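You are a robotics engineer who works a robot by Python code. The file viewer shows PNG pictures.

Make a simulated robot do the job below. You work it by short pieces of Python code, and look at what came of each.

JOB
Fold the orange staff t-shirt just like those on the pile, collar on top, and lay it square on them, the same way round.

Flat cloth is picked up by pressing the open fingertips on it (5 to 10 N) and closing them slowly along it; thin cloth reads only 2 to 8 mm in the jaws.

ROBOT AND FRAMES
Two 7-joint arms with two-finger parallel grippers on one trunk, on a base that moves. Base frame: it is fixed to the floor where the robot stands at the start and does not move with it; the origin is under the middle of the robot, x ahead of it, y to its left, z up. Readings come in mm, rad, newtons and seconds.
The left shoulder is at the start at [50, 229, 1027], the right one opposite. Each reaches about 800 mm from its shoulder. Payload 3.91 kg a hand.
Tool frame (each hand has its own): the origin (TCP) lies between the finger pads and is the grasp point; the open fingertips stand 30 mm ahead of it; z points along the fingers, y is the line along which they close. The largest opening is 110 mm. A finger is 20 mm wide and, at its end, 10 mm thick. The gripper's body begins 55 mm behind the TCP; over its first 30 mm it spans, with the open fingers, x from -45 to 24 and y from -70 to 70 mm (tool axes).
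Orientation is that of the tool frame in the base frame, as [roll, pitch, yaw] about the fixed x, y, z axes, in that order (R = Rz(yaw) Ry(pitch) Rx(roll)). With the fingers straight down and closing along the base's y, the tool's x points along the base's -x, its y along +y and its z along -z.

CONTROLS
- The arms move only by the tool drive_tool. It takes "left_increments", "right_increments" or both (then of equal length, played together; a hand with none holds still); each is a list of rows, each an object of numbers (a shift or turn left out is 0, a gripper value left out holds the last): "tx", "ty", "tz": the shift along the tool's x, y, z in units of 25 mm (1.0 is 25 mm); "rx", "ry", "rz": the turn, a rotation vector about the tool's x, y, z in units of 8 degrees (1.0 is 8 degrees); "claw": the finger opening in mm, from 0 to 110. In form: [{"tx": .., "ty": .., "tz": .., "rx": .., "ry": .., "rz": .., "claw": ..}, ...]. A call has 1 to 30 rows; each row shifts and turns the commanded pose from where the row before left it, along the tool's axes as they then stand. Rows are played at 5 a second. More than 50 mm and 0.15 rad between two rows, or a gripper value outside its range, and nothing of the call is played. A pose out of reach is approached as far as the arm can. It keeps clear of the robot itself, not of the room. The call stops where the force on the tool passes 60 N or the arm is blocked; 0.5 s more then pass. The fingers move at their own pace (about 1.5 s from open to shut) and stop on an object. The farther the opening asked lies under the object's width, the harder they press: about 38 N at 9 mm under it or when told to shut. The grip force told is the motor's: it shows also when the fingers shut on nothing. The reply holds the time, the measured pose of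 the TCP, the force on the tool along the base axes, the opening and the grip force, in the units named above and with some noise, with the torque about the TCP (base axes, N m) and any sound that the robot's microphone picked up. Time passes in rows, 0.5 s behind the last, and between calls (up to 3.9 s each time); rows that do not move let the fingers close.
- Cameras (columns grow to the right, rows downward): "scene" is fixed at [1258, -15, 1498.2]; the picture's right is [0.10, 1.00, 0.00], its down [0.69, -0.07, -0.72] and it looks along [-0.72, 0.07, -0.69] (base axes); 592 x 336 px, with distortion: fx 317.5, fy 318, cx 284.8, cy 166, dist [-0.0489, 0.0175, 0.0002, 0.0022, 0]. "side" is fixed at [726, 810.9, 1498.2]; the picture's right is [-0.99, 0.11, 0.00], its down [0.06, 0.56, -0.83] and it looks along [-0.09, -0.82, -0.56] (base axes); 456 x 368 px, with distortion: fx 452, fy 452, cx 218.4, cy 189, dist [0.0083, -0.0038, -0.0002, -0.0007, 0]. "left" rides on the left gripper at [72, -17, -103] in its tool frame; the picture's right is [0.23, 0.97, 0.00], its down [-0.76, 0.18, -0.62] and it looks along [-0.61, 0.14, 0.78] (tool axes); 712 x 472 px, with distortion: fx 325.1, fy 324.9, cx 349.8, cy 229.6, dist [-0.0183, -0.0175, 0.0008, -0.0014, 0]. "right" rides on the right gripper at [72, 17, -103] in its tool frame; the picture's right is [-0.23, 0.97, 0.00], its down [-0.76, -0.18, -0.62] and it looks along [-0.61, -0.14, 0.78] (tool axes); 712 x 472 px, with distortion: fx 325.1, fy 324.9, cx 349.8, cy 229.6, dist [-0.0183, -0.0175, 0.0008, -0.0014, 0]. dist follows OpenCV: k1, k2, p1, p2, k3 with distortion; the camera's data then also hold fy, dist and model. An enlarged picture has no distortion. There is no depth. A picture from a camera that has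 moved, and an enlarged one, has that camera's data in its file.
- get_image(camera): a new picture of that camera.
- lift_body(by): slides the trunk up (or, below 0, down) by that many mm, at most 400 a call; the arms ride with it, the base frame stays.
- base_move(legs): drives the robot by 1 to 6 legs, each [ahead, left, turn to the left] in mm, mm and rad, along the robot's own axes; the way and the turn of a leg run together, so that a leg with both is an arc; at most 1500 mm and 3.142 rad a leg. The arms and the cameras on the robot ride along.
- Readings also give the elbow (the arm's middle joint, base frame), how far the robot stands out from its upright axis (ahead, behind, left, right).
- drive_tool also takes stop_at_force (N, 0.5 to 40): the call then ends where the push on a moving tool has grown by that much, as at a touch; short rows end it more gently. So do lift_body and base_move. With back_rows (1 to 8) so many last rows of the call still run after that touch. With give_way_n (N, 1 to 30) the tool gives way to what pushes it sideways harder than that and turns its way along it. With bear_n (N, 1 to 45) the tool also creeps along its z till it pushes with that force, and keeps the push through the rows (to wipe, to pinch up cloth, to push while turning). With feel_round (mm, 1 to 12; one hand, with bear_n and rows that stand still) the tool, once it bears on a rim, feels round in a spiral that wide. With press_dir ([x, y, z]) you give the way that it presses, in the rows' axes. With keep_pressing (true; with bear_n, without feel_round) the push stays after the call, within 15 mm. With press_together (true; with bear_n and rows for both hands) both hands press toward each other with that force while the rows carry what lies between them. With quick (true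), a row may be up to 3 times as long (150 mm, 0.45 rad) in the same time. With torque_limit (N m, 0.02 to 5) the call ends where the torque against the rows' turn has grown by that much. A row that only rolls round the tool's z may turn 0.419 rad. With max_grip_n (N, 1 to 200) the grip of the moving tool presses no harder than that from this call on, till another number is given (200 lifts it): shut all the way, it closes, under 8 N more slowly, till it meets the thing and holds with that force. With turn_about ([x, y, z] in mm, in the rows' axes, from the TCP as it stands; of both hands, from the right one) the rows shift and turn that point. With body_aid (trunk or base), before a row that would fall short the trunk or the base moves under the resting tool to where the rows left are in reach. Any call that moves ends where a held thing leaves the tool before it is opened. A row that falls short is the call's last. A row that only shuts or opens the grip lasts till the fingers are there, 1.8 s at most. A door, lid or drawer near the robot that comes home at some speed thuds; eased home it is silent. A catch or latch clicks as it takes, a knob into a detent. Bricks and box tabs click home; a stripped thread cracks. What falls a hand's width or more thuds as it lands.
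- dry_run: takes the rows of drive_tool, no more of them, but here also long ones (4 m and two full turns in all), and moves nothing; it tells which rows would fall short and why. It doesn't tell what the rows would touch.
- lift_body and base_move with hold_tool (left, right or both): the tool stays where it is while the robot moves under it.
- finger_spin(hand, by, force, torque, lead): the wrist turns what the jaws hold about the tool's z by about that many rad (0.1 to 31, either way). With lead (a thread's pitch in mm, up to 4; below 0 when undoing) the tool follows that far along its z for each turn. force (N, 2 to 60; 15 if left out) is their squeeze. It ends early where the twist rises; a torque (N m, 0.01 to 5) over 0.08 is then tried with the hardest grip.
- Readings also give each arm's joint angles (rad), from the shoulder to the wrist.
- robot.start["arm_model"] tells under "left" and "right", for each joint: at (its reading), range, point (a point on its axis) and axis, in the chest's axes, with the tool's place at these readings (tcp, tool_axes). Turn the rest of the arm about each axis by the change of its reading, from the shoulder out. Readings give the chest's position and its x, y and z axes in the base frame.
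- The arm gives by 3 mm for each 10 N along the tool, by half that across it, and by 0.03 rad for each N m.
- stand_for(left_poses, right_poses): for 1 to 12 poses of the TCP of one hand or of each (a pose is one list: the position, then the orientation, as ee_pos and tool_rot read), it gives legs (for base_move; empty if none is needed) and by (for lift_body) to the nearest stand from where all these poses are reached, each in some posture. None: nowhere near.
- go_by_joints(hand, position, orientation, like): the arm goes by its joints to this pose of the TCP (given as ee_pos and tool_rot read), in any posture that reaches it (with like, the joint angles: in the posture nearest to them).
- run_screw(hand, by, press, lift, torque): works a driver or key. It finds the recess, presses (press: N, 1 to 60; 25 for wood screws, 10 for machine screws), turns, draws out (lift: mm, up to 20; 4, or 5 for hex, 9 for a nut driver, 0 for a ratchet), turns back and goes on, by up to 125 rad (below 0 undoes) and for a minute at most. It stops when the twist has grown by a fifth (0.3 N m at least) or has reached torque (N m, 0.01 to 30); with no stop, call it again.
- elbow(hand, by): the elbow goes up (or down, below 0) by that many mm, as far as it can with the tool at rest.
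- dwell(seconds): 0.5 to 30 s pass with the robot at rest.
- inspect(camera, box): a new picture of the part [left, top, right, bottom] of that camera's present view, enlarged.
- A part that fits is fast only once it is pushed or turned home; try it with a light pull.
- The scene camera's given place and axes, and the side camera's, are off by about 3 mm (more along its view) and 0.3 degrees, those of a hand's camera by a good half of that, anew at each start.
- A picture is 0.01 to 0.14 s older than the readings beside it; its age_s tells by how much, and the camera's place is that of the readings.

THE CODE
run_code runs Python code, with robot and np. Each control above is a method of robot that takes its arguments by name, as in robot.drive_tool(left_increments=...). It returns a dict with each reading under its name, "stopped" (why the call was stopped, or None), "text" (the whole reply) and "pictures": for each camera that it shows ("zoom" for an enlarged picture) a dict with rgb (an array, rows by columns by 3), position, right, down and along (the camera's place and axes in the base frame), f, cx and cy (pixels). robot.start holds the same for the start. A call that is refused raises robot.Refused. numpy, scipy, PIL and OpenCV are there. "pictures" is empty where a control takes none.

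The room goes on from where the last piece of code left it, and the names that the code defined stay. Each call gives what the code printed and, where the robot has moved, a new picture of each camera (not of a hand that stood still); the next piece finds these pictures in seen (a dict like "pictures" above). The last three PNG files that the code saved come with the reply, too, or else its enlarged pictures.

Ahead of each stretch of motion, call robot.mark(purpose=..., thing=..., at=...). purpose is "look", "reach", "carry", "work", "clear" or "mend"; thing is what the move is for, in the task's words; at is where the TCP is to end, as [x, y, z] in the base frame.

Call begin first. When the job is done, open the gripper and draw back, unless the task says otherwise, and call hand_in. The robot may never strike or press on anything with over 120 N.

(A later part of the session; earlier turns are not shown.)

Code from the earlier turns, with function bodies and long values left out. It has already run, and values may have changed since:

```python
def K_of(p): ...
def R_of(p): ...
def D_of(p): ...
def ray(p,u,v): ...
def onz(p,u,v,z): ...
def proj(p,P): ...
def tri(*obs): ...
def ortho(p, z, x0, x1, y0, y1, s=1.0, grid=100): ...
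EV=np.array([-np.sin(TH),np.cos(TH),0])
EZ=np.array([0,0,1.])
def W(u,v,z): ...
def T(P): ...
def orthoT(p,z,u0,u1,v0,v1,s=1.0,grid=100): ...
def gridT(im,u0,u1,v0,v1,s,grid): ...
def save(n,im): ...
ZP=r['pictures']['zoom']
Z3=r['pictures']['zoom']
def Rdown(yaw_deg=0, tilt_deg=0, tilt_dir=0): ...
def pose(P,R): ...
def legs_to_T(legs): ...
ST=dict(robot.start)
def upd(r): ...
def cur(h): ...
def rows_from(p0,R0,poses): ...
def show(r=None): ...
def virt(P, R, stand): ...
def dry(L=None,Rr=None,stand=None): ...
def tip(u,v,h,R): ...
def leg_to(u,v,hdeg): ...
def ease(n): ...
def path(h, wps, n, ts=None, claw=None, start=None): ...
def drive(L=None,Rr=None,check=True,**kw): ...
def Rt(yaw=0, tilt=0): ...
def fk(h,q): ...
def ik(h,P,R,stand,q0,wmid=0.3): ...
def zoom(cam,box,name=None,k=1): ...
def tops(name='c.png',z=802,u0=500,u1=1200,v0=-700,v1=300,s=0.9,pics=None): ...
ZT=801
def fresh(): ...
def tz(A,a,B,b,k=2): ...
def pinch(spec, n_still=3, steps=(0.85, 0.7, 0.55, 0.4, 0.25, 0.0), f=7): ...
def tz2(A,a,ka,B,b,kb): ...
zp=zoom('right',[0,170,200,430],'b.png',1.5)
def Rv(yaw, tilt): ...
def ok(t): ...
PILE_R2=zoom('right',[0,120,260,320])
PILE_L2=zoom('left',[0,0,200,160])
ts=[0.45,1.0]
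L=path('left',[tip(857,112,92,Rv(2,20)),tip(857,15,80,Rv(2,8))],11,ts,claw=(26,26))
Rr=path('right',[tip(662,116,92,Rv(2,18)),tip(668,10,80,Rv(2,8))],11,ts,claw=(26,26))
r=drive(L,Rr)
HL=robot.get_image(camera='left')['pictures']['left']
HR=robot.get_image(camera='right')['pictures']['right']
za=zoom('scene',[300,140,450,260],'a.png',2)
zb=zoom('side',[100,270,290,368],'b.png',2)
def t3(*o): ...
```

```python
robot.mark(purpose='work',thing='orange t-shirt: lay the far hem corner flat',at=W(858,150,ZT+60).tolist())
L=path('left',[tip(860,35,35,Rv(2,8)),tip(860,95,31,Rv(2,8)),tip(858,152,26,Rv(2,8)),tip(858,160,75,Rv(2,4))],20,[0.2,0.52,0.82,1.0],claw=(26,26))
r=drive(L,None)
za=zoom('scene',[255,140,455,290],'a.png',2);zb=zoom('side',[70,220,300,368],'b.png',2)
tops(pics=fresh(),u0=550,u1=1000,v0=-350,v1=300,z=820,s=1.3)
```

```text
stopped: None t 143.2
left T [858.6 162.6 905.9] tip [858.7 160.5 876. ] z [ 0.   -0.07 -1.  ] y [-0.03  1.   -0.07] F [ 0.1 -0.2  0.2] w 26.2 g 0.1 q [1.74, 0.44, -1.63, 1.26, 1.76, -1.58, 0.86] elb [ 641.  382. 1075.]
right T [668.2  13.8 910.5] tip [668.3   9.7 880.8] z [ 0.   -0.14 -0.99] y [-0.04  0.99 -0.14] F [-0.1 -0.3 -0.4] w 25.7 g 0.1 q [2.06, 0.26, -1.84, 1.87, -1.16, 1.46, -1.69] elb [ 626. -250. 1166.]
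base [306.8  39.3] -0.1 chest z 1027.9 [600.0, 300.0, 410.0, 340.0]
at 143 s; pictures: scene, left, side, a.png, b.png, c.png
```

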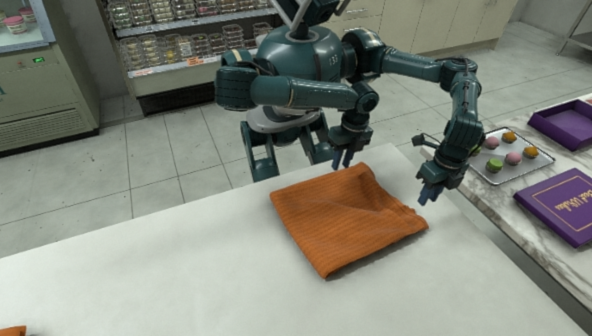

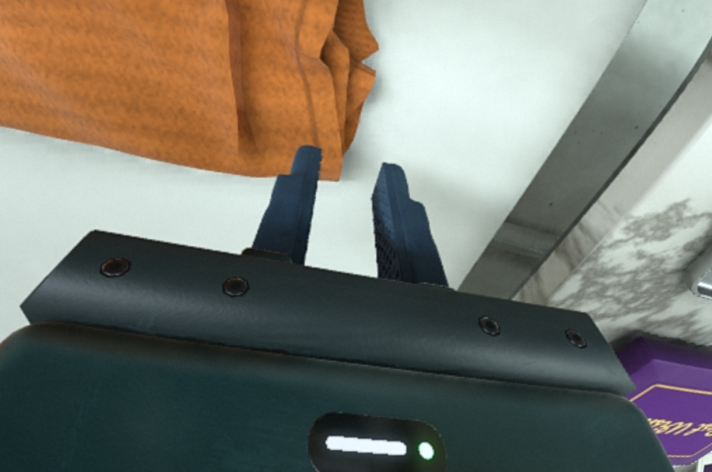

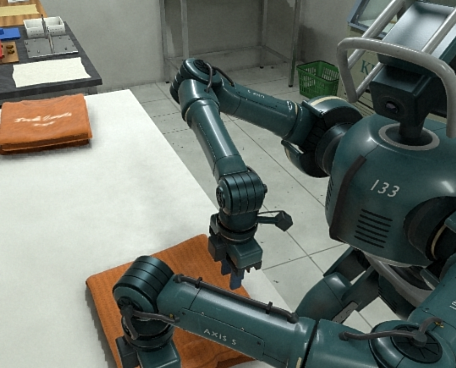

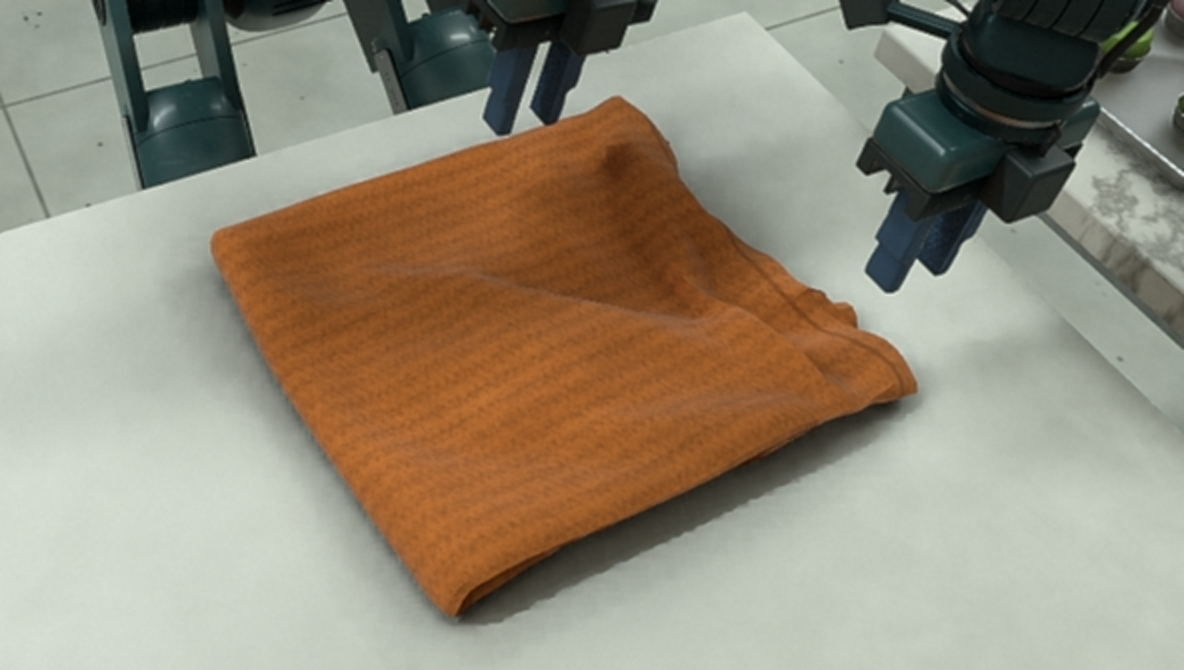

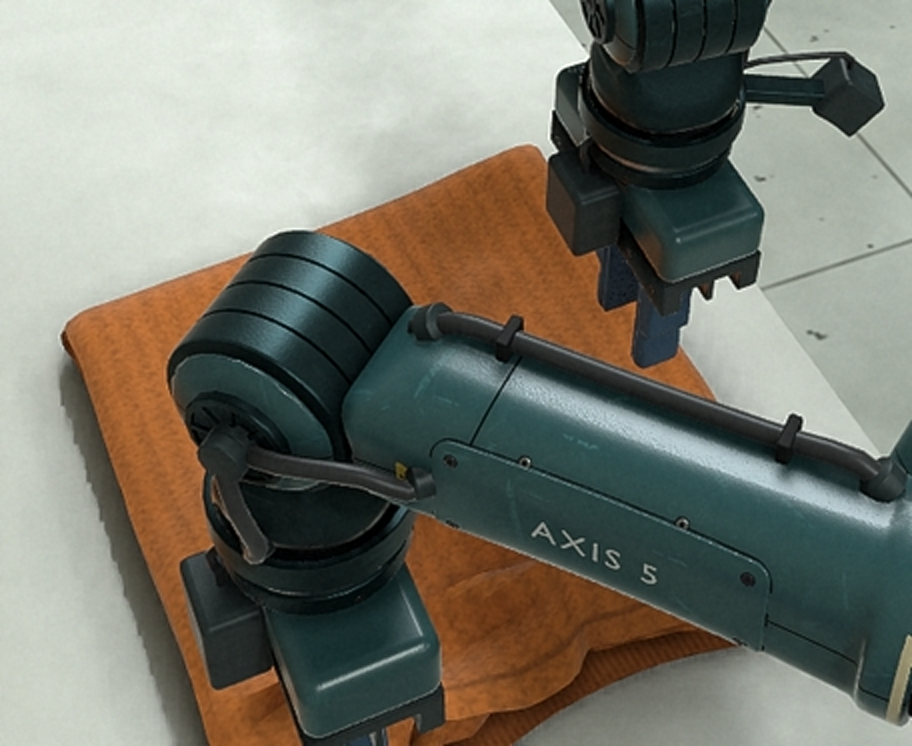

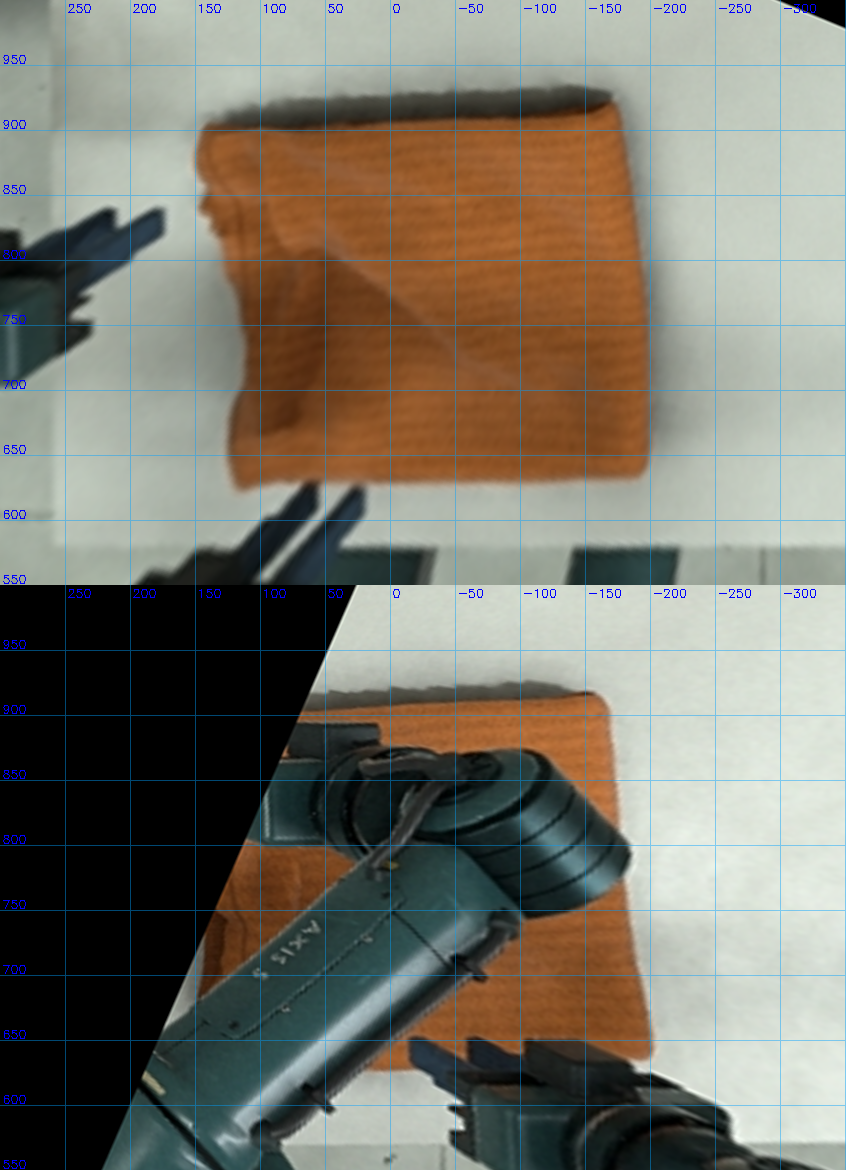

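```python
def t4(*o):
    X,e=tri(*[(p,u/k,v/k) for p,u,v,k in o]);return T(X).round(1),e
print('NC',t4((PILE_R2,118,142,1.5),(ZP,758,90,2)))
print('NF',t4((PILE_R2,626,252,1.5),(ZP,805,440,2),(Z3,186,262,1),(zp,133,162,1.5)))
print('FC',t4((PILE_R2,452,527,1.5),(ZP,32,167,2),(zp,75,643,1.5)))
save('a.png',np.hstack([orthoT(PILE_R2,853,720,1100,-1180,-740,1.4,50),orthoT(ZP,853,720,1100,-1180,-740,1.4,50)]))
save('b.png',PILE_L2['rgb'])
pkL=[tip(881,-215,90,Rv(5.7,-60)),tip(881,-200,30,Rv(5.7,-60)),tip(879,-140,30,Rv(5.7,-60)),tip(878,-140,120,Rv(4,-35)),tip(880,-170,220,Rv(0,-5))]
pkR=[tip(672,-238,90,Rv(5.7,-60)),tip(672,-223,30,Rv(5.7,-60)),tip(670,-163,30,Rv(5.7,-60)),tip(669,-156,120,Rv(4,-35)),tip(670,-170,220,Rv(0,-5))]
for st in [(330,-300,0),(330,-350,0),(330,-400,0),(330,-450,0),(350,-350,0),(350,-400,0),(350,-450,5),(350,-350,-8),(350,-300,-8)]:
    print(st,ok(dry(pkL,pkR,st))[:260].replace('\n',' | '))
```

```text
NC (array([  759.3, -1087.6,   852.8]), [1.3, 1.3])
NF (array([ 795.6, -784.4,  846.1]), [1.3, 3.1, 1.3, 2.1])
FC (array([ 1031. , -1130.3,   852. ]), [1.4, 4.0, 3.0])
(330, -300, 0) left hand would fall short: row 1, 2 (row 1: joint 2, 6 at its end (1 is at the shoulder); short by 8.0 mm and 0.14 rad; another posture of the arm reaches the last pose)
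(330, -350, 0) OK
(330, -400, 0) right hand would fall short: row 5 (row 5: the arm would meet the robot's body; short by 16.0 mm and 0.087 rad; the last pose is in reach with the trunk moved by 100.0 mm)
(330, -450, 0) right hand would fall short: row 5 (row 5: joint 2 at its end (1 is at the shoulder); short by 57.0 mm and 0.279 rad; no clear posture reaches the last pose from here; it does with the base 71.0 mm ahead and 71.0 to the left)
(350, -350, 0) OK
(350, -400, 0) right hand would fall short: row 5 (row 5: the arm would meet the robot's body; short by 14.0 mm and 0.07 rad; the last pose is in reach with the trunk moved by 100.0 mm)
(350, -450, 5) right hand would fall short: row 5 (row 5: the arm would meet the robot's body; short by 33.0 mm and 0.175 rad; no clear posture reaches the last pose from here; it does with the base 71.0 mm ahead and 71.0 to the left; it does with the tool turned by [0.262, 
(350, -350, -8) right hand would fall short: row 5 (row 5: the arm would meet the robot's body; short by 9.0 mm and 0.052 rad; the last pose is in reach with the trunk moved by 100.0 mm)
(350, -300, -8) OK
at 143 s; pictures: scene, side, a.png, b.png
```

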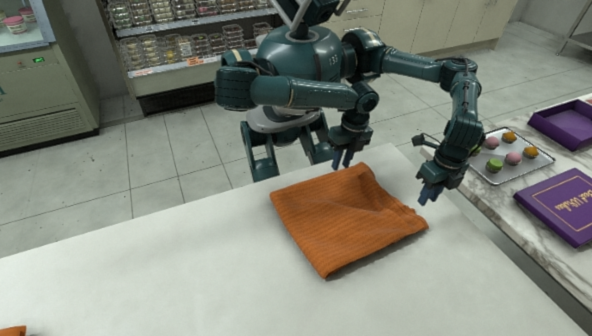

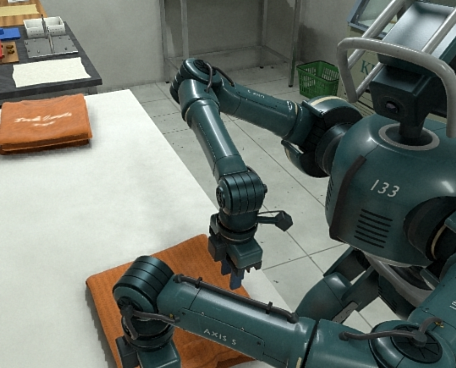

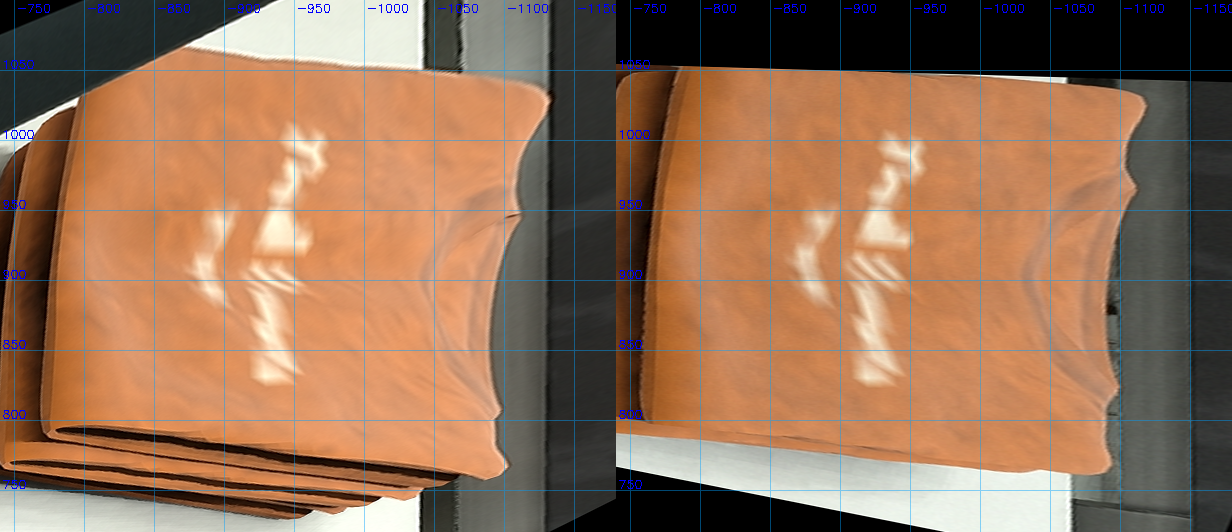

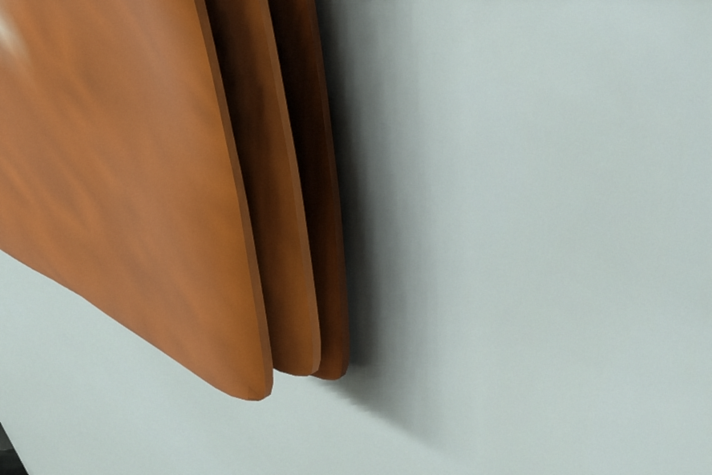

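```python
robot.mark(purpose='reach',thing='fold edge of the folded orange t-shirt',at=W(881,-180,ZT+45).tolist())
r=robot.base_move(legs=[leg_to(340,-350,0)]);show(r)
RS=Rv(5.7,-60)
L=path('left',[tip(885,-215,46,RS)],14,claw=(26,54));Rr=path('right',[tip(678,-238,46,RS)],14,claw=(26,54))
r=drive(L,Rr)
if r:
    zl=zoom('left',[220,0,620,270],'a.png',1.5);zr=zoom('right',[220,0,620,270],'b.png',1.5);za=zoom('scene',[200,150,380,290],'c.png',2)
```

```text
stopped: None t 147.2
left T [ 891.1 -229.2  905.2] tip [ 891.2 -231.2  875.3] z [ 0.   -0.07 -1.  ] y [-0.03  1.   -0.07] F [-0.4  0.2  0.3] w 26.2 g 0.1 q [1.74, 0.44, -1.63, 1.26, 1.76, -1.58, 0.86] elb [ 673.   -9. 1075.]
right T [ 700.6 -377.6  910.2] tip [ 700.6 -381.8  880.5] z [ 0.   -0.14 -0.99] y [-0.04  0.99 -0.14] F [-0.4  0.2 -0.3] w 25.7 g 0.0 q [2.06, 0.26, -1.84, 1.87, -1.16, 1.46, -1.69] elb [ 658. -641. 1166.]
base [ 339.3 -349.8] -0.1 chest z 1028.1 [600.0, 300.0, 410.0, 340.0]
stopped: None t 150.5
left T [ 887.4 -240.4  862. ] tip [ 884.9 -214.6  847. ] z [-0.08  0.86 -0.5 ] y [-0.05  0.5   0.87] F [-0.2 -0.3 -0.2] w 54.0 g 0.0 q [1.68, -0.28, -2.34, 0.64, 1.62, -2.02, 0.79] elb [ 682. -222. 1047.]
right T [ 680.8 -264.1  862.2] tip [ 678.4 -238.2  847.2] z [-0.08  0.86 -0.5 ] y [-0.05  0.5   0.87] F [-0.6 -0.1  0.3] w 53.7 g 0.1 q [1.45, 0.54, -1.68, 2.04, -1.43, 0.44, -1.93] elb [ 659. -724.  992.]
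base [ 339.3 -349.9] -0.1 chest z 1028.2 [620.0, 300.0, 300.0, 430.0]
at 150 s; pictures: scene, right, left, side, a.png, b.png, c.png
```

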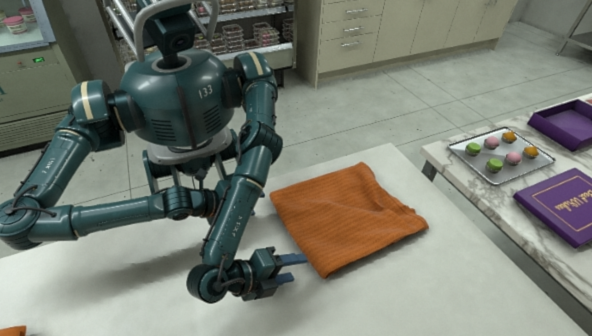

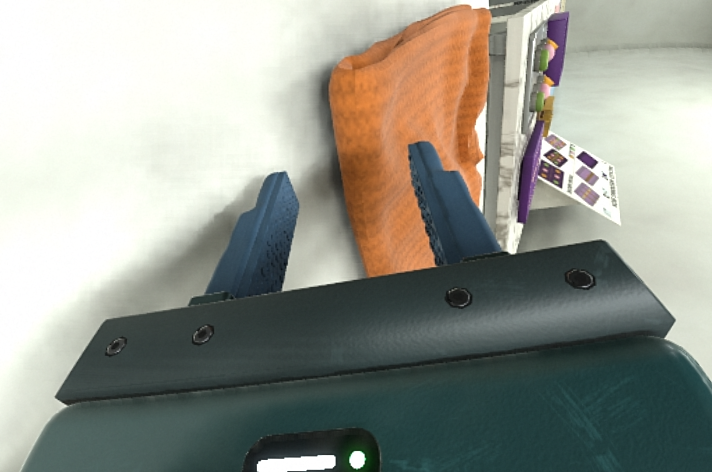

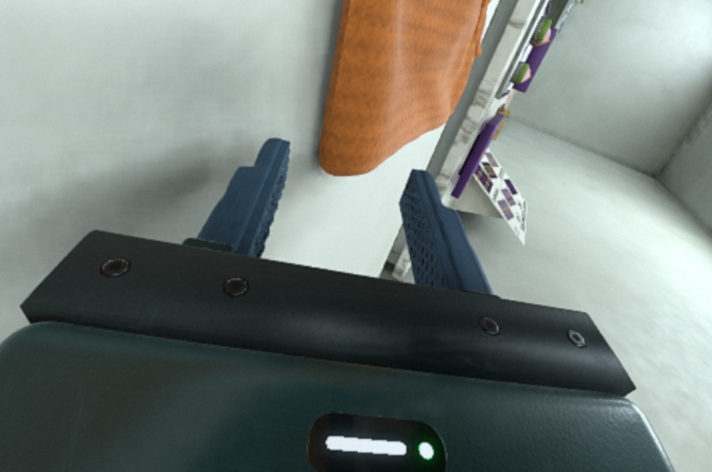

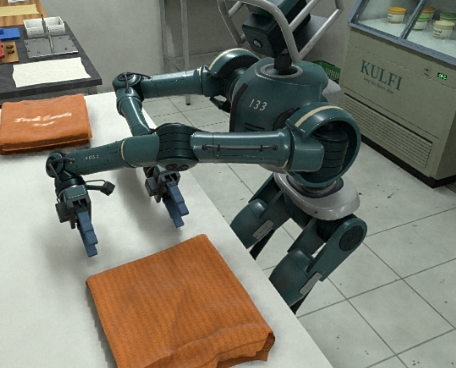

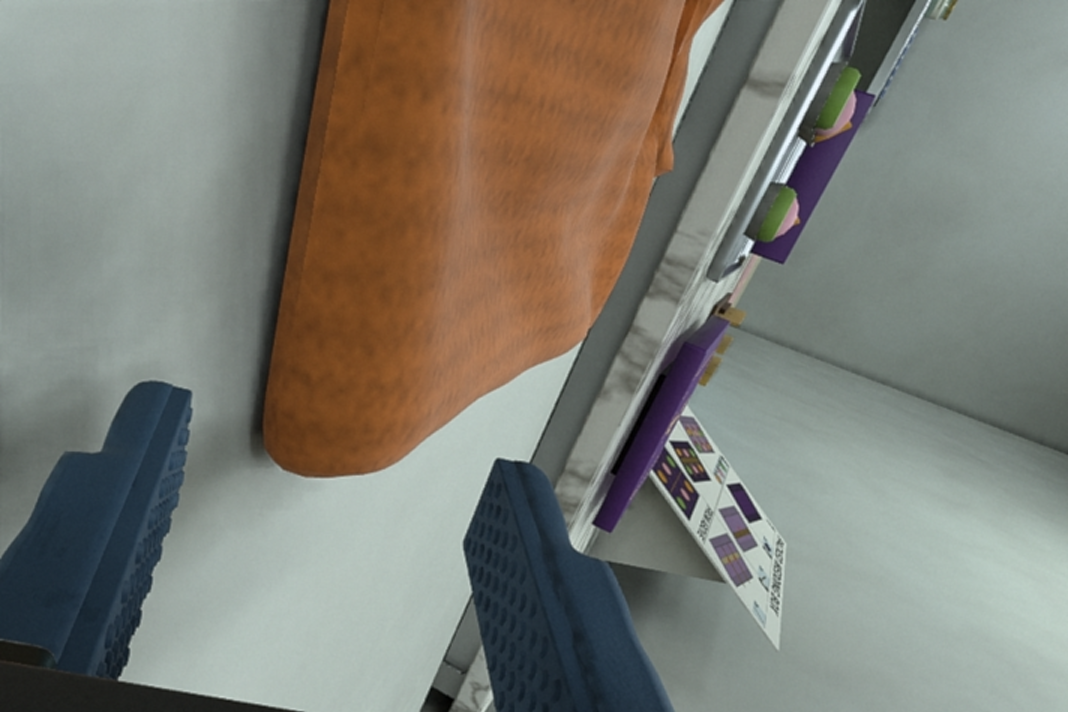

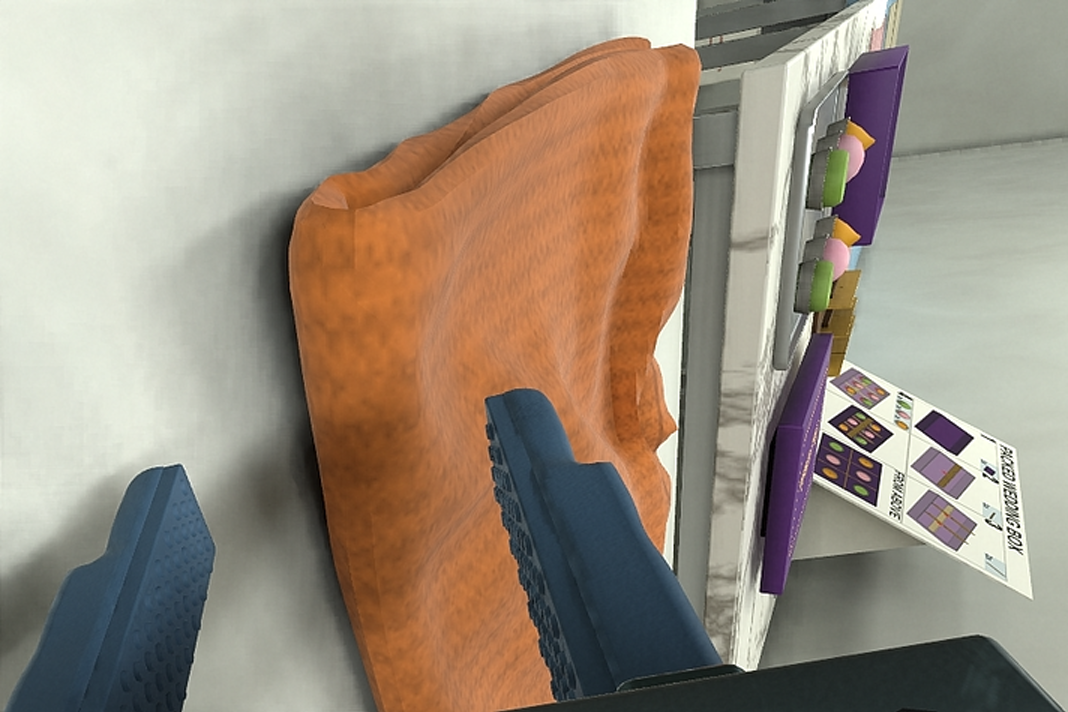

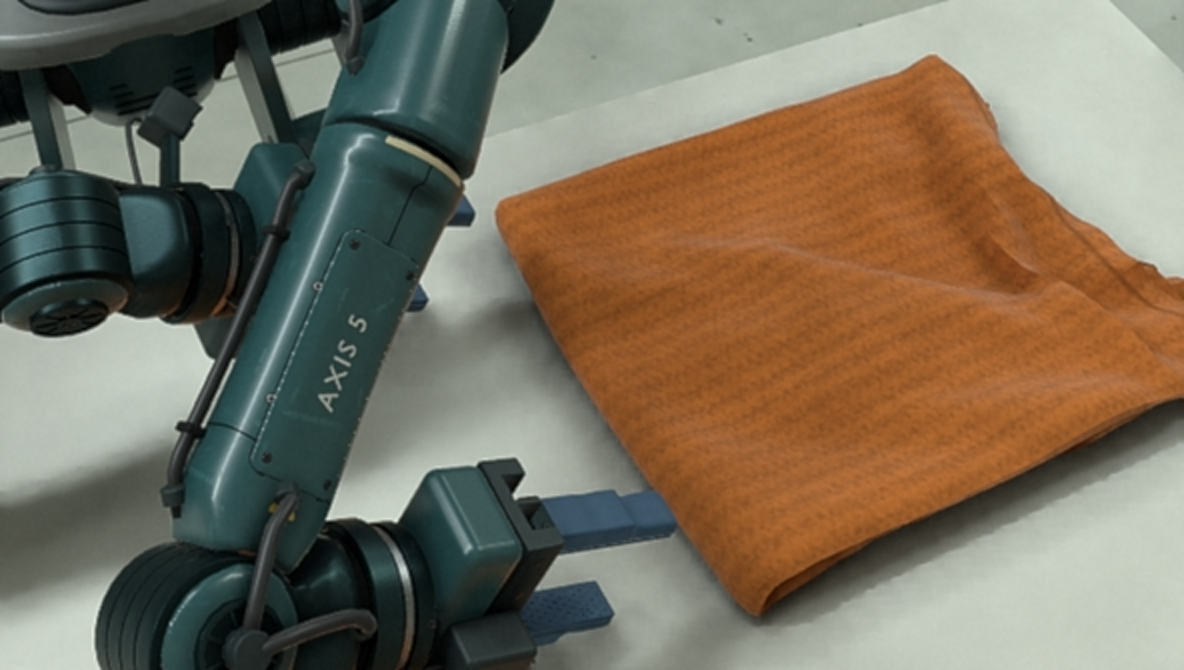

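```python
EF=np.array([-np.sin(np.radians(5.7)),np.cos(np.radians(5.7))])
L=path('left',[tip(882,-188,37,RS)],5);Rr=path('right',[tip(675.5,-211,37,RS)],5)
r=drive(L,Rr)
def slide(h,d,n,still=3):
    p,R=cur(h);return [(p,R,None)]*still+[(p+W(d[0],d[1],0)*t,R,None) for t in np.arange(1,n+1)/n]
pd=(RS.T@np.array([0,0,-1.])).tolist()
if r:
    r=drive(slide('left',EF*52,10),slide('right',EF*52,10),bear_n=3,press_dir=pd)
    zl=zoom('left',[220,40,520,240],'a.png',1.5);zr=zoom('right',[220,40,520,240],'b.png',1.5);za=zoom('scene',[240,170,380,290],'c.png',2)
```

```text
stopped: None t 151.7
left T [ 885.  -214.2  853.4] tip [ 882.4 -188.4  838.4] z [-0.09  0.86 -0.5 ] y [-0.05  0.5   0.87] F [ 0.1 -0.8 -0.5] w 54.0 g 0.2 q [1.71, -0.19, -2.33, 0.78, 1.61, -1.99, 0.86] elb [ 688. -196. 1056.]
right T [ 677.5 -236.7  852.8] tip [ 674.8 -210.9  837.8] z [-0.09  0.86 -0.5 ] y [-0.05  0.5   0.87] F [-0.2  0.3  0.6] w 53.7 g 0.0 q [1.46, 0.44, -1.73, 1.99, -1.48, 0.39, -1.86] elb [ 672. -697.  994.]
base [ 339.3 -349.9] -0.1 chest z 1027.9 [610.0, 300.0, 300.0, 400.0]
stopped: None t 154.7
left T [ 879.3 -163.2  848.3] tip [ 876.7 -137.4  833.2] z [-0.09  0.86 -0.5 ] y [-0.05  0.5   0.86] F [ 0.2 -2.9  2.1] w 54.0 g 0.0 q [1.76, -0.02, -2.32, 1.0, 1.58, -1.94, 0.94] elb [ 694. -145. 1073.]
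right T [ 672.5 -185.6  848.3] tip [ 669.8 -159.8  833.3] z [-0.09  0.86 -0.5 ] y [-0.05  0.5   0.87] F [-0.5 -2.4  2.9] w 53.5 g 0.1 q [1.47, 0.27, -1.74, 1.88, -1.63, 0.37, -1.69] elb [ 688. -645.  993.]
base [ 339.3 -350. ] -0.1 chest z 1027.9 [610.0, 300.0, 300.0, 340.0]
at 155 s; pictures: scene, right, left, side, a.png, b.png, c.png
```

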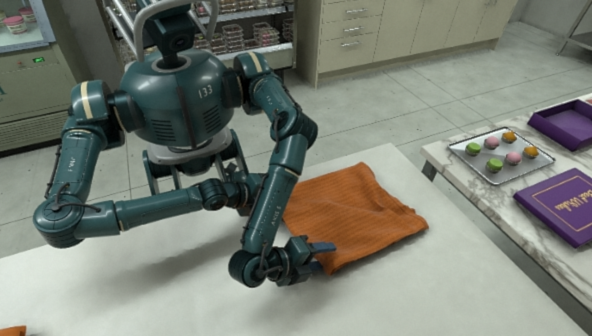

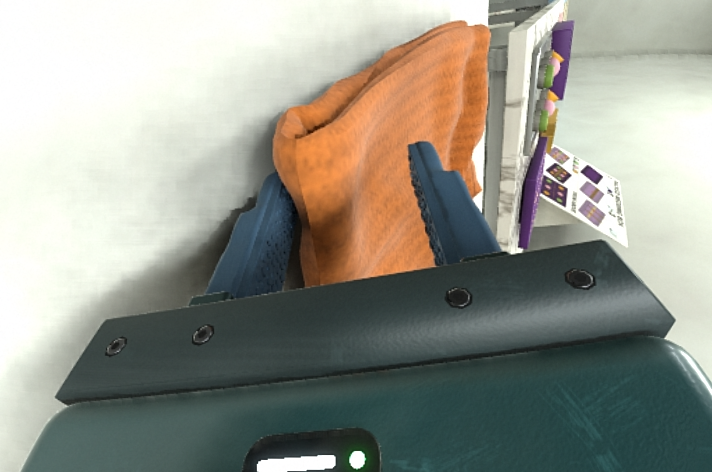

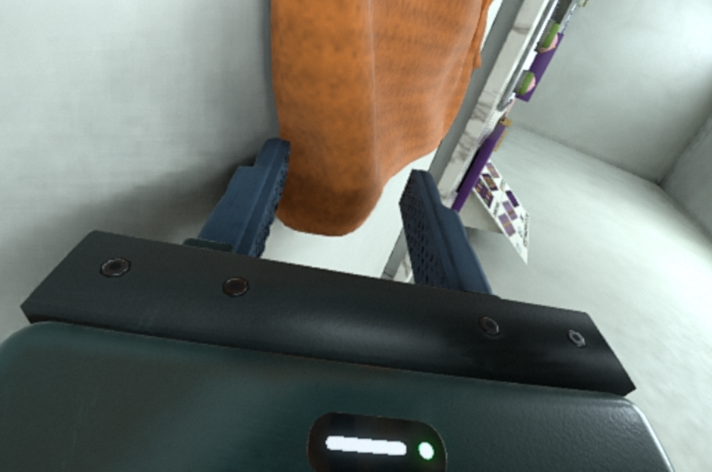

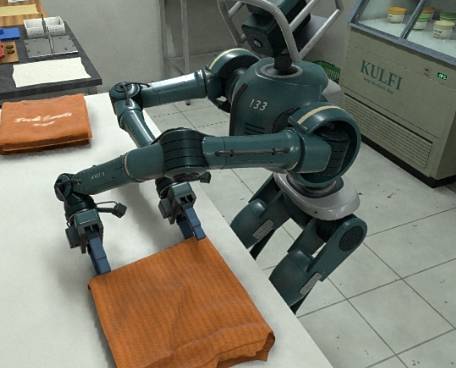

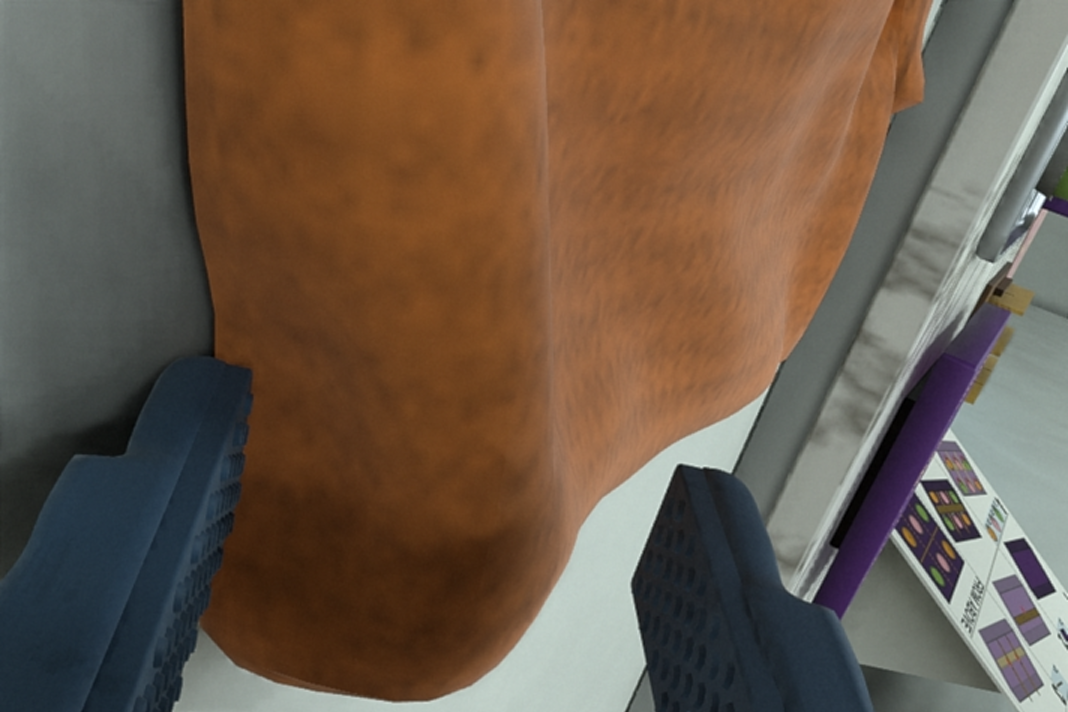

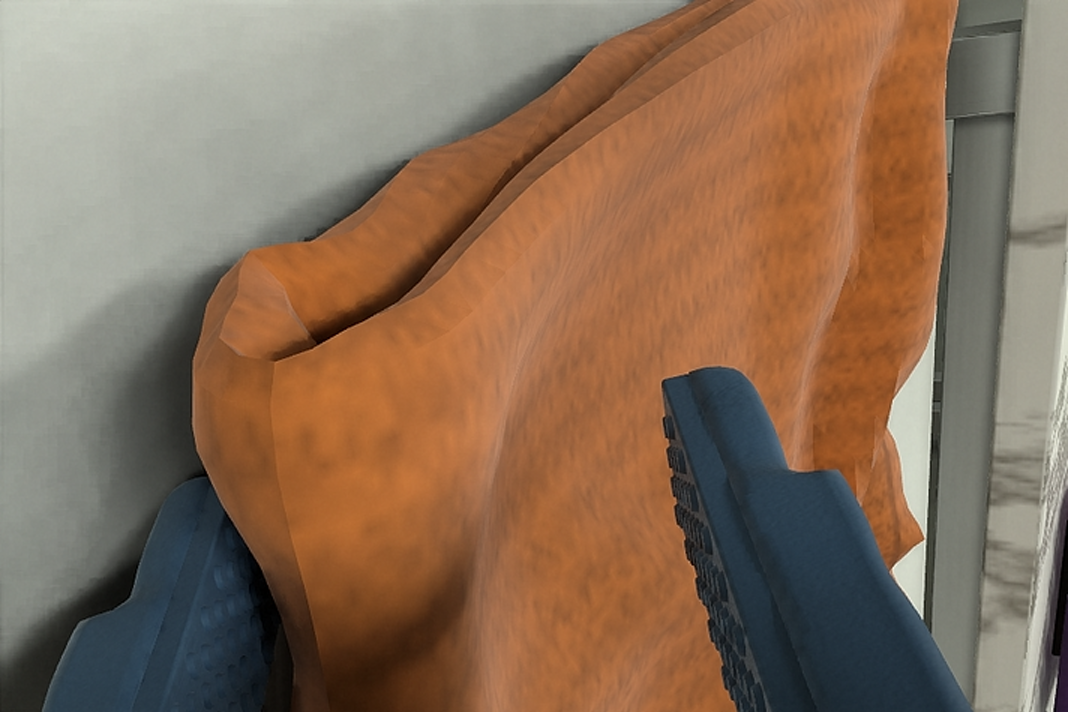

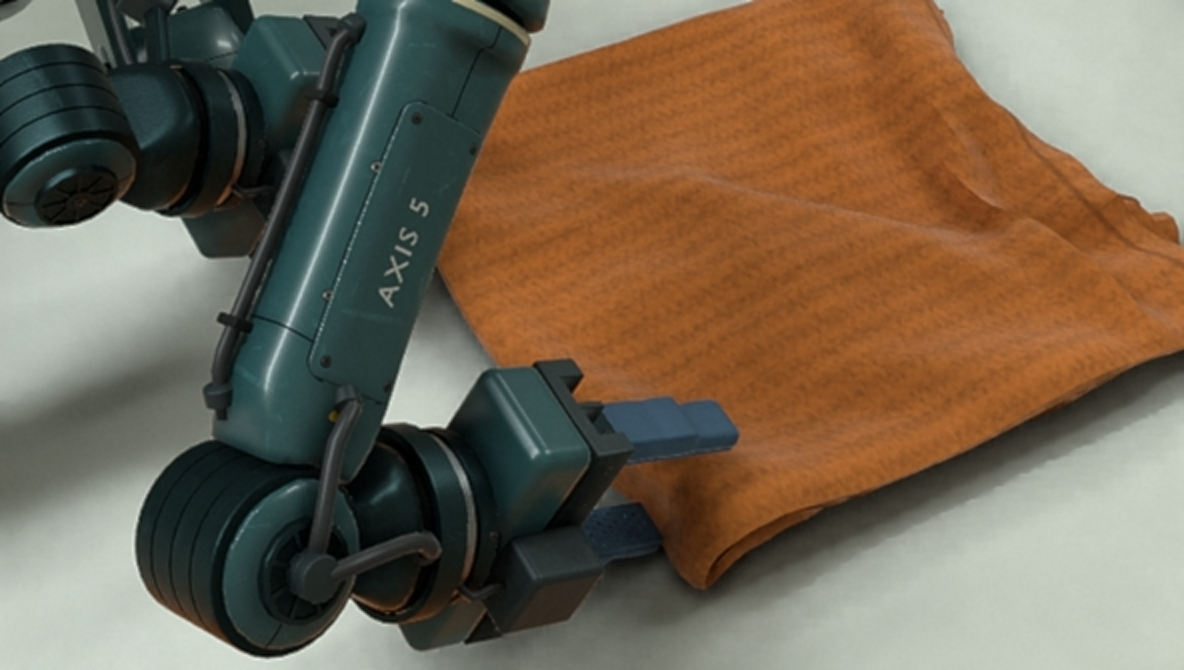

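```python
def lowtip(h):
    p,R=cur(h);return p+30*R[:,2]-R[:,1]*ST[h+'_width']/2
def from_low(P,R,w): return P+R[:,1]*w/2-30*R[:,2]
seqs={}
for h in('left','right'):
    P0=lowtip(h);w0=ST[h+'_width'];out=[];print(h,T(P0).round(1))
    for t in ease(7):
        R=Rv(5.7,-60+16*t);out.append((from_low(P0+EZ*(0.5*t),R,w0),R,54.))
    for i in range(1,11):
        t=i/10;w=w0-(w0-11)*t;out.append((from_low(P0+EZ*(0.5+6*t)+EV*2*t,R,w),R,w))
    out+= [(out[-1][0],R,0.)]*3
    seqs[h]=out
r=drive(seqs['left'],seqs['right'])
zl=zoom('left',[220,40,520,240],'a.png',1.5);zr=zoom('right',[220,40,520,240],'b.png',1.5);za=zoom('scene',[240,170,380,290],'c.png',2)
```

```text
left [ 878.1 -151.   809.9]
right [ 671.2 -173.2  810.1]
stopped: None t 159.6
left T [ 879.7 -165.   841.7] tip [ 877.6 -144.1  820.3] z [-0.07  0.7  -0.71] y [-0.07  0.71  0.7 ] F [-0.3  0.6  1.9] w 7.8 g 21.3 q [1.8, 0.12, -2.19, 1.13, 1.63, -1.81, 0.97] elb [ 692. -103. 1087.]
right T [ 672.6 -187.2  841.3] tip [ 670.5 -166.5  819.8] z [-0.07  0.69 -0.72] y [-0.07  0.71  0.7 ] F [-0.5  0.6  0.8] w 8.1 g 26.3 q [1.61, 0.17, -1.76, 1.84, -1.58, 0.61, -1.58] elb [ 695. -614. 1035.]
base [ 339.3 -349.9] -0.1 chest z 1027.9 [600.0, 300.0, 320.0, 310.0]
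at 160 s; pictures: scene, right, left, side, a.png, b.png, c.png
```

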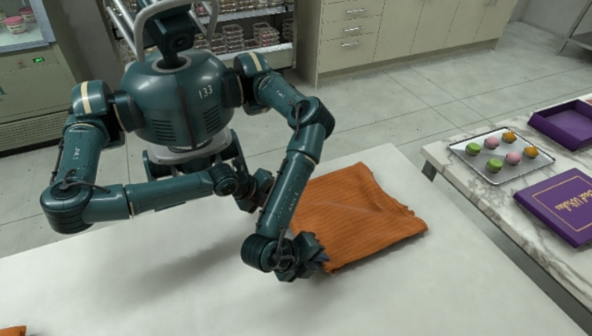

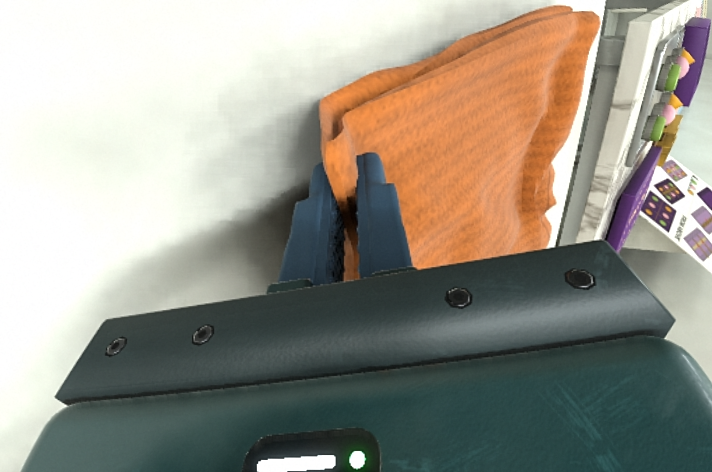

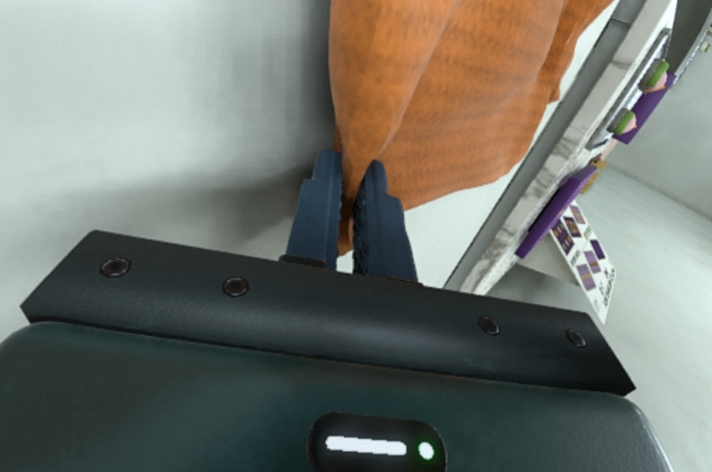

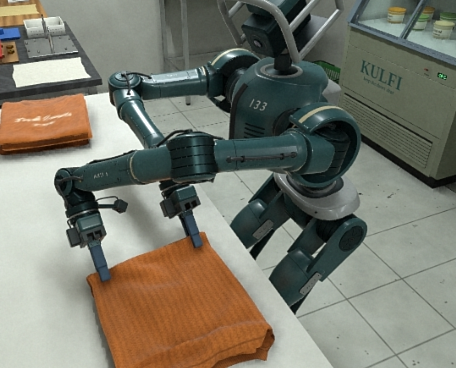

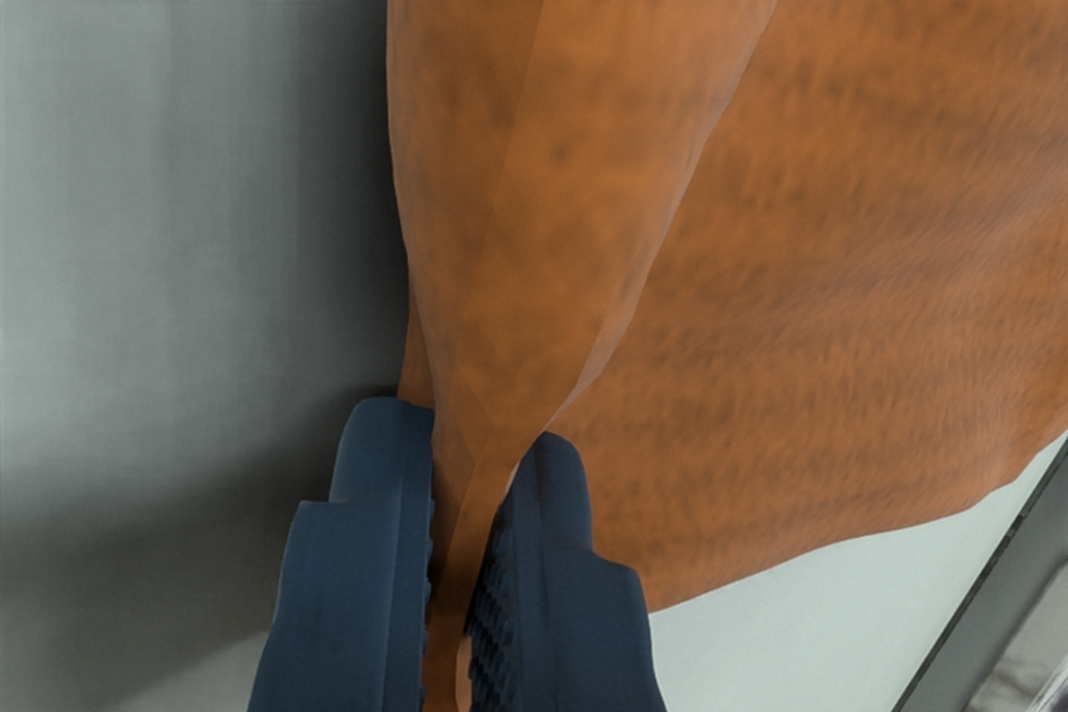

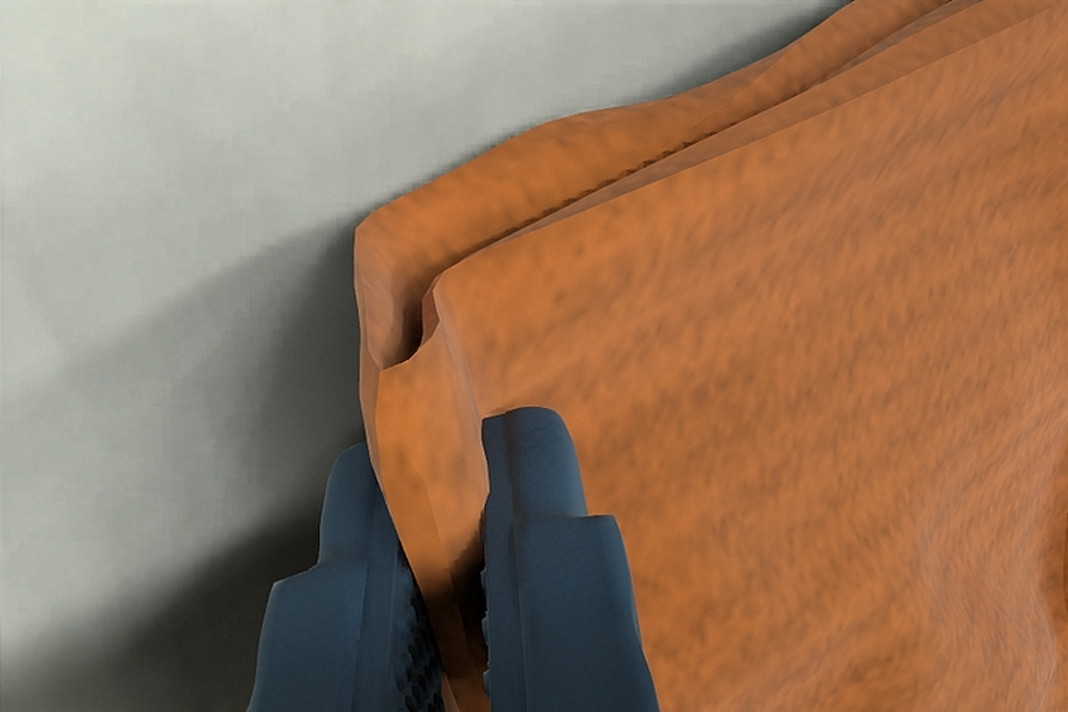

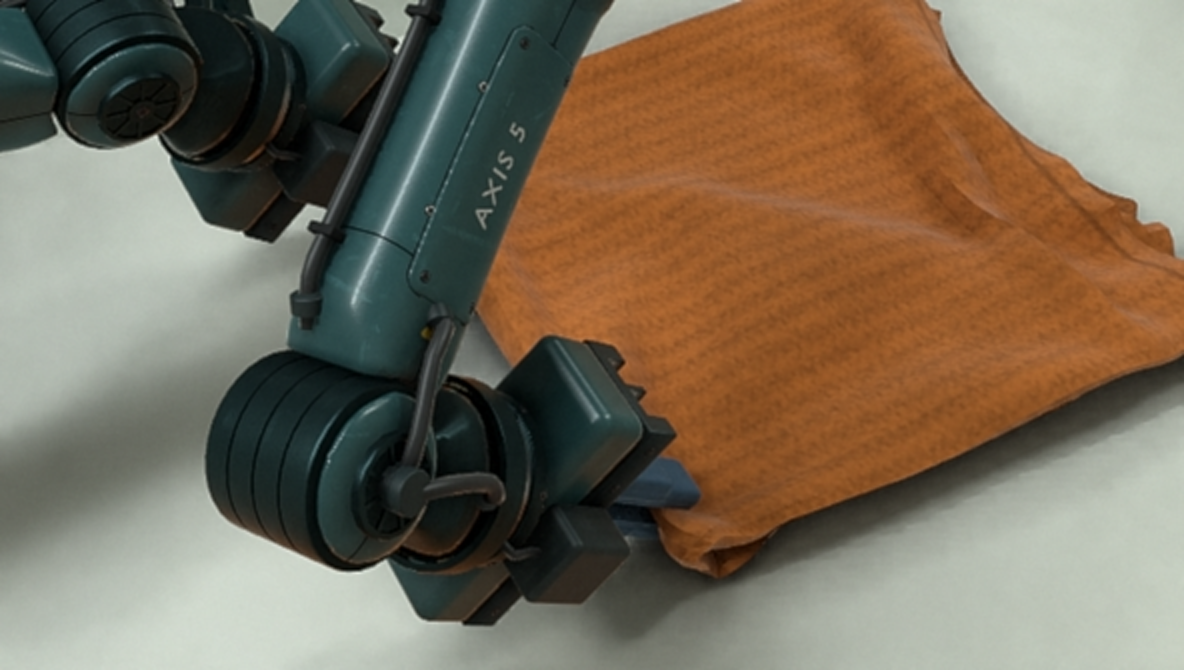

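```python
PY=-8.0
EE=np.array([-np.sin(np.radians(-7)),np.cos(np.radians(-7))]);FL=np.array([np.cos(np.radians(PY)),np.sin(np.radians(PY))])
MID=np.array([931,-809.]);SEP=208
def dpose(s,H,tilt,mid=None,py=None):
    mid=MID if mid is None else mid;py=PY if py is None else py
    f=np.array([np.cos(np.radians(py)),np.sin(np.radians(py))]);c=mid+EE*s;R=Rv(py,tilt)
    a=c+f*SEP/2;b=c-f*SEP/2
    return tip(a[0],a[1],57+H,R),tip(b[0],b[1],57+H,R)
def dd(lst,st):
    ps=[dpose(*x) for x in lst];return ok(dry([p[0] for p in ps],[p[1] for p in ps],st))[:170].replace('\n',' | ')
for hd in (-12,-20,-28):
    for vb in (-920,-870):
        print('A',hd,vb,dd([(-340,385,40),(-340,340,40),(-260,270,40),(-200,240,40)],(410,vb,hd,225)))
    for vb in (-780,-730,-680):
        for dz in (225,60):
            print('   B',hd,vb,dz,dd([(-110,190,40),(-50,110,45),(0,20,52)],(410,vb,hd,dz)))
```

```text
A -12 -920 left hand would fall short: row 1 (row 1: the arm is stretched; short by 21.0 mm and 0.087 rad; another posture of the arm reaches the last pose)
A -12 -870 left hand would fall short: row 1, 2, 3 (row 1: the arm is stretched; short by 113.0 mm and 0.419 rad; another posture of the arm reaches the last pose)
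   B -12 -780 225 right hand would fall short: row 3 (row 3: joint 2, 6 at its end (1 is at the shoulder); short by 96.0 mm and 0.122 rad; no clear posture reaches the last pose from here;
   B -12 -780 60 right hand would fall short: row 3 (row 3: the arm would meet the robot's body; short by 107.0 mm and 0.122 rad; no clear posture reaches the last pose from here; it does
   B -12 -730 225 left hand would fall short: row 3 (row 3: the arm is stretched; short by 21.0 mm and 0.017 rad; the last pose is in reach with the trunk moved by -50.0 mm) | right hand wou
   B -12 -730 60 left hand would fall short: row 1 (row 1: the arm is stretched; short by 12.0 mm and 0.052 rad; another posture of the arm reaches the last pose) | right hand would fall sh
   B -12 -680 225 left hand would fall short: row 1, 2, 3 (row 1: the arm is stretched; short by 42.0 mm and 0.192 rad; the last pose is in reach with the trunk moved by -100.0 mm)
   B -12 -680 60 left hand would fall short: row 1, 2 (row 1: the arm is stretched; short by 94.0 mm and 0.401 rad; another posture of the arm reaches the last pose) | right hand would fall
A -20 -920 OK
A -20 -870 OK
   B -20 -780 225 right hand would fall short: row 2, 3 (row 2: joint 2, 6 at its end (1 is at the shoulder); short by 51.0 mm and 0.052 rad; no clear posture reaches the last pose from he
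   B -20 -780 60 right hand would fall short: row 2, 3 (row 2: the arm would meet the robot's body; short by 78.0 mm and 0.052 rad; no clear posture reaches the last pose from here; it do
   B -20 -730 225 right hand would fall short: row 3 (row 3: joint 2, 6 at its end (1 is at the shoulder); short by 100.0 mm and 0.122 rad; no clear posture reaches the last pose from here
   B -20 -730 60 right hand would fall short: row 2, 3 (row 2: the arm would meet the robot's body; short by 7.0 mm and 0.0 rad; no clear posture reaches the last pose from here; it does 
   B -20 -680 225 right hand would fall short: row 3 (row 3: joint 2, 6 at its end (1 is at the shoulder); short by 42.0 mm and 0.035 rad; no clear posture reaches the last pose from here;
   B -20 -680 60 right hand would fall short: row 3 (row 3: joint 2, 6 at its end (1 is at the shoulder); short by 33.0 mm and 0.035 rad; no clear posture reaches the last pose from here;
A -28 -920 right hand would fall short: row 3, 4 (row 3: the arm would meet the robot's body; short by 21.0 mm and 0.0 rad; no clear posture reaches the last pose from here; it does
A -28 -870 right hand would fall short: row 4 (row 4: joint 2, 6 at its end (1 is at the shoulder); short by 5.0 mm and 0.0 rad; no clear posture reaches the last pose from here; it
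   B -28 -780 225 right hand would fall short: row 1, 2, 3 (row 1: joint 2, 6 at its end (1 is at the shoulder); short by 3.0 mm and 0.052 rad; no clear posture reaches the last pose from 
   B -28 -780 60 right hand would fall short: row 1, 2, 3 (row 1: the arm would meet the robot's body; short by 19.0 mm and 0.157 rad; no clear posture reaches the last pose from here; it
   B -28 -730 225 right hand would fall short: row 2, 3 (row 2: joint 2, 6 at its end (1 is at the shoulder); short by 56.0 mm and 0.052 rad; no clear posture reaches the last pose from he
   B -28 -730 60 right hand would fall short: row 2, 3 (row 2: the arm would meet the robot's body; short by 90.0 mm and 0.07 rad; no clear posture reaches the last pose from here; it doe
   B -28 -680 225 right hand would fall short: row 3 (row 3: joint 2, 6 at its end (1 is at the shoulder); short by 105.0 mm and 0.14 rad; no clear posture reaches the last pose from here;
   B -28 -680 60 right hand would fall short: row 3 (row 3: joint 2, 6 at its end (1 is at the shoulder); short by 104.0 mm and 0.122 rad; no clear posture reaches the last pose from here
at 160 s; pictures: scene, side
```

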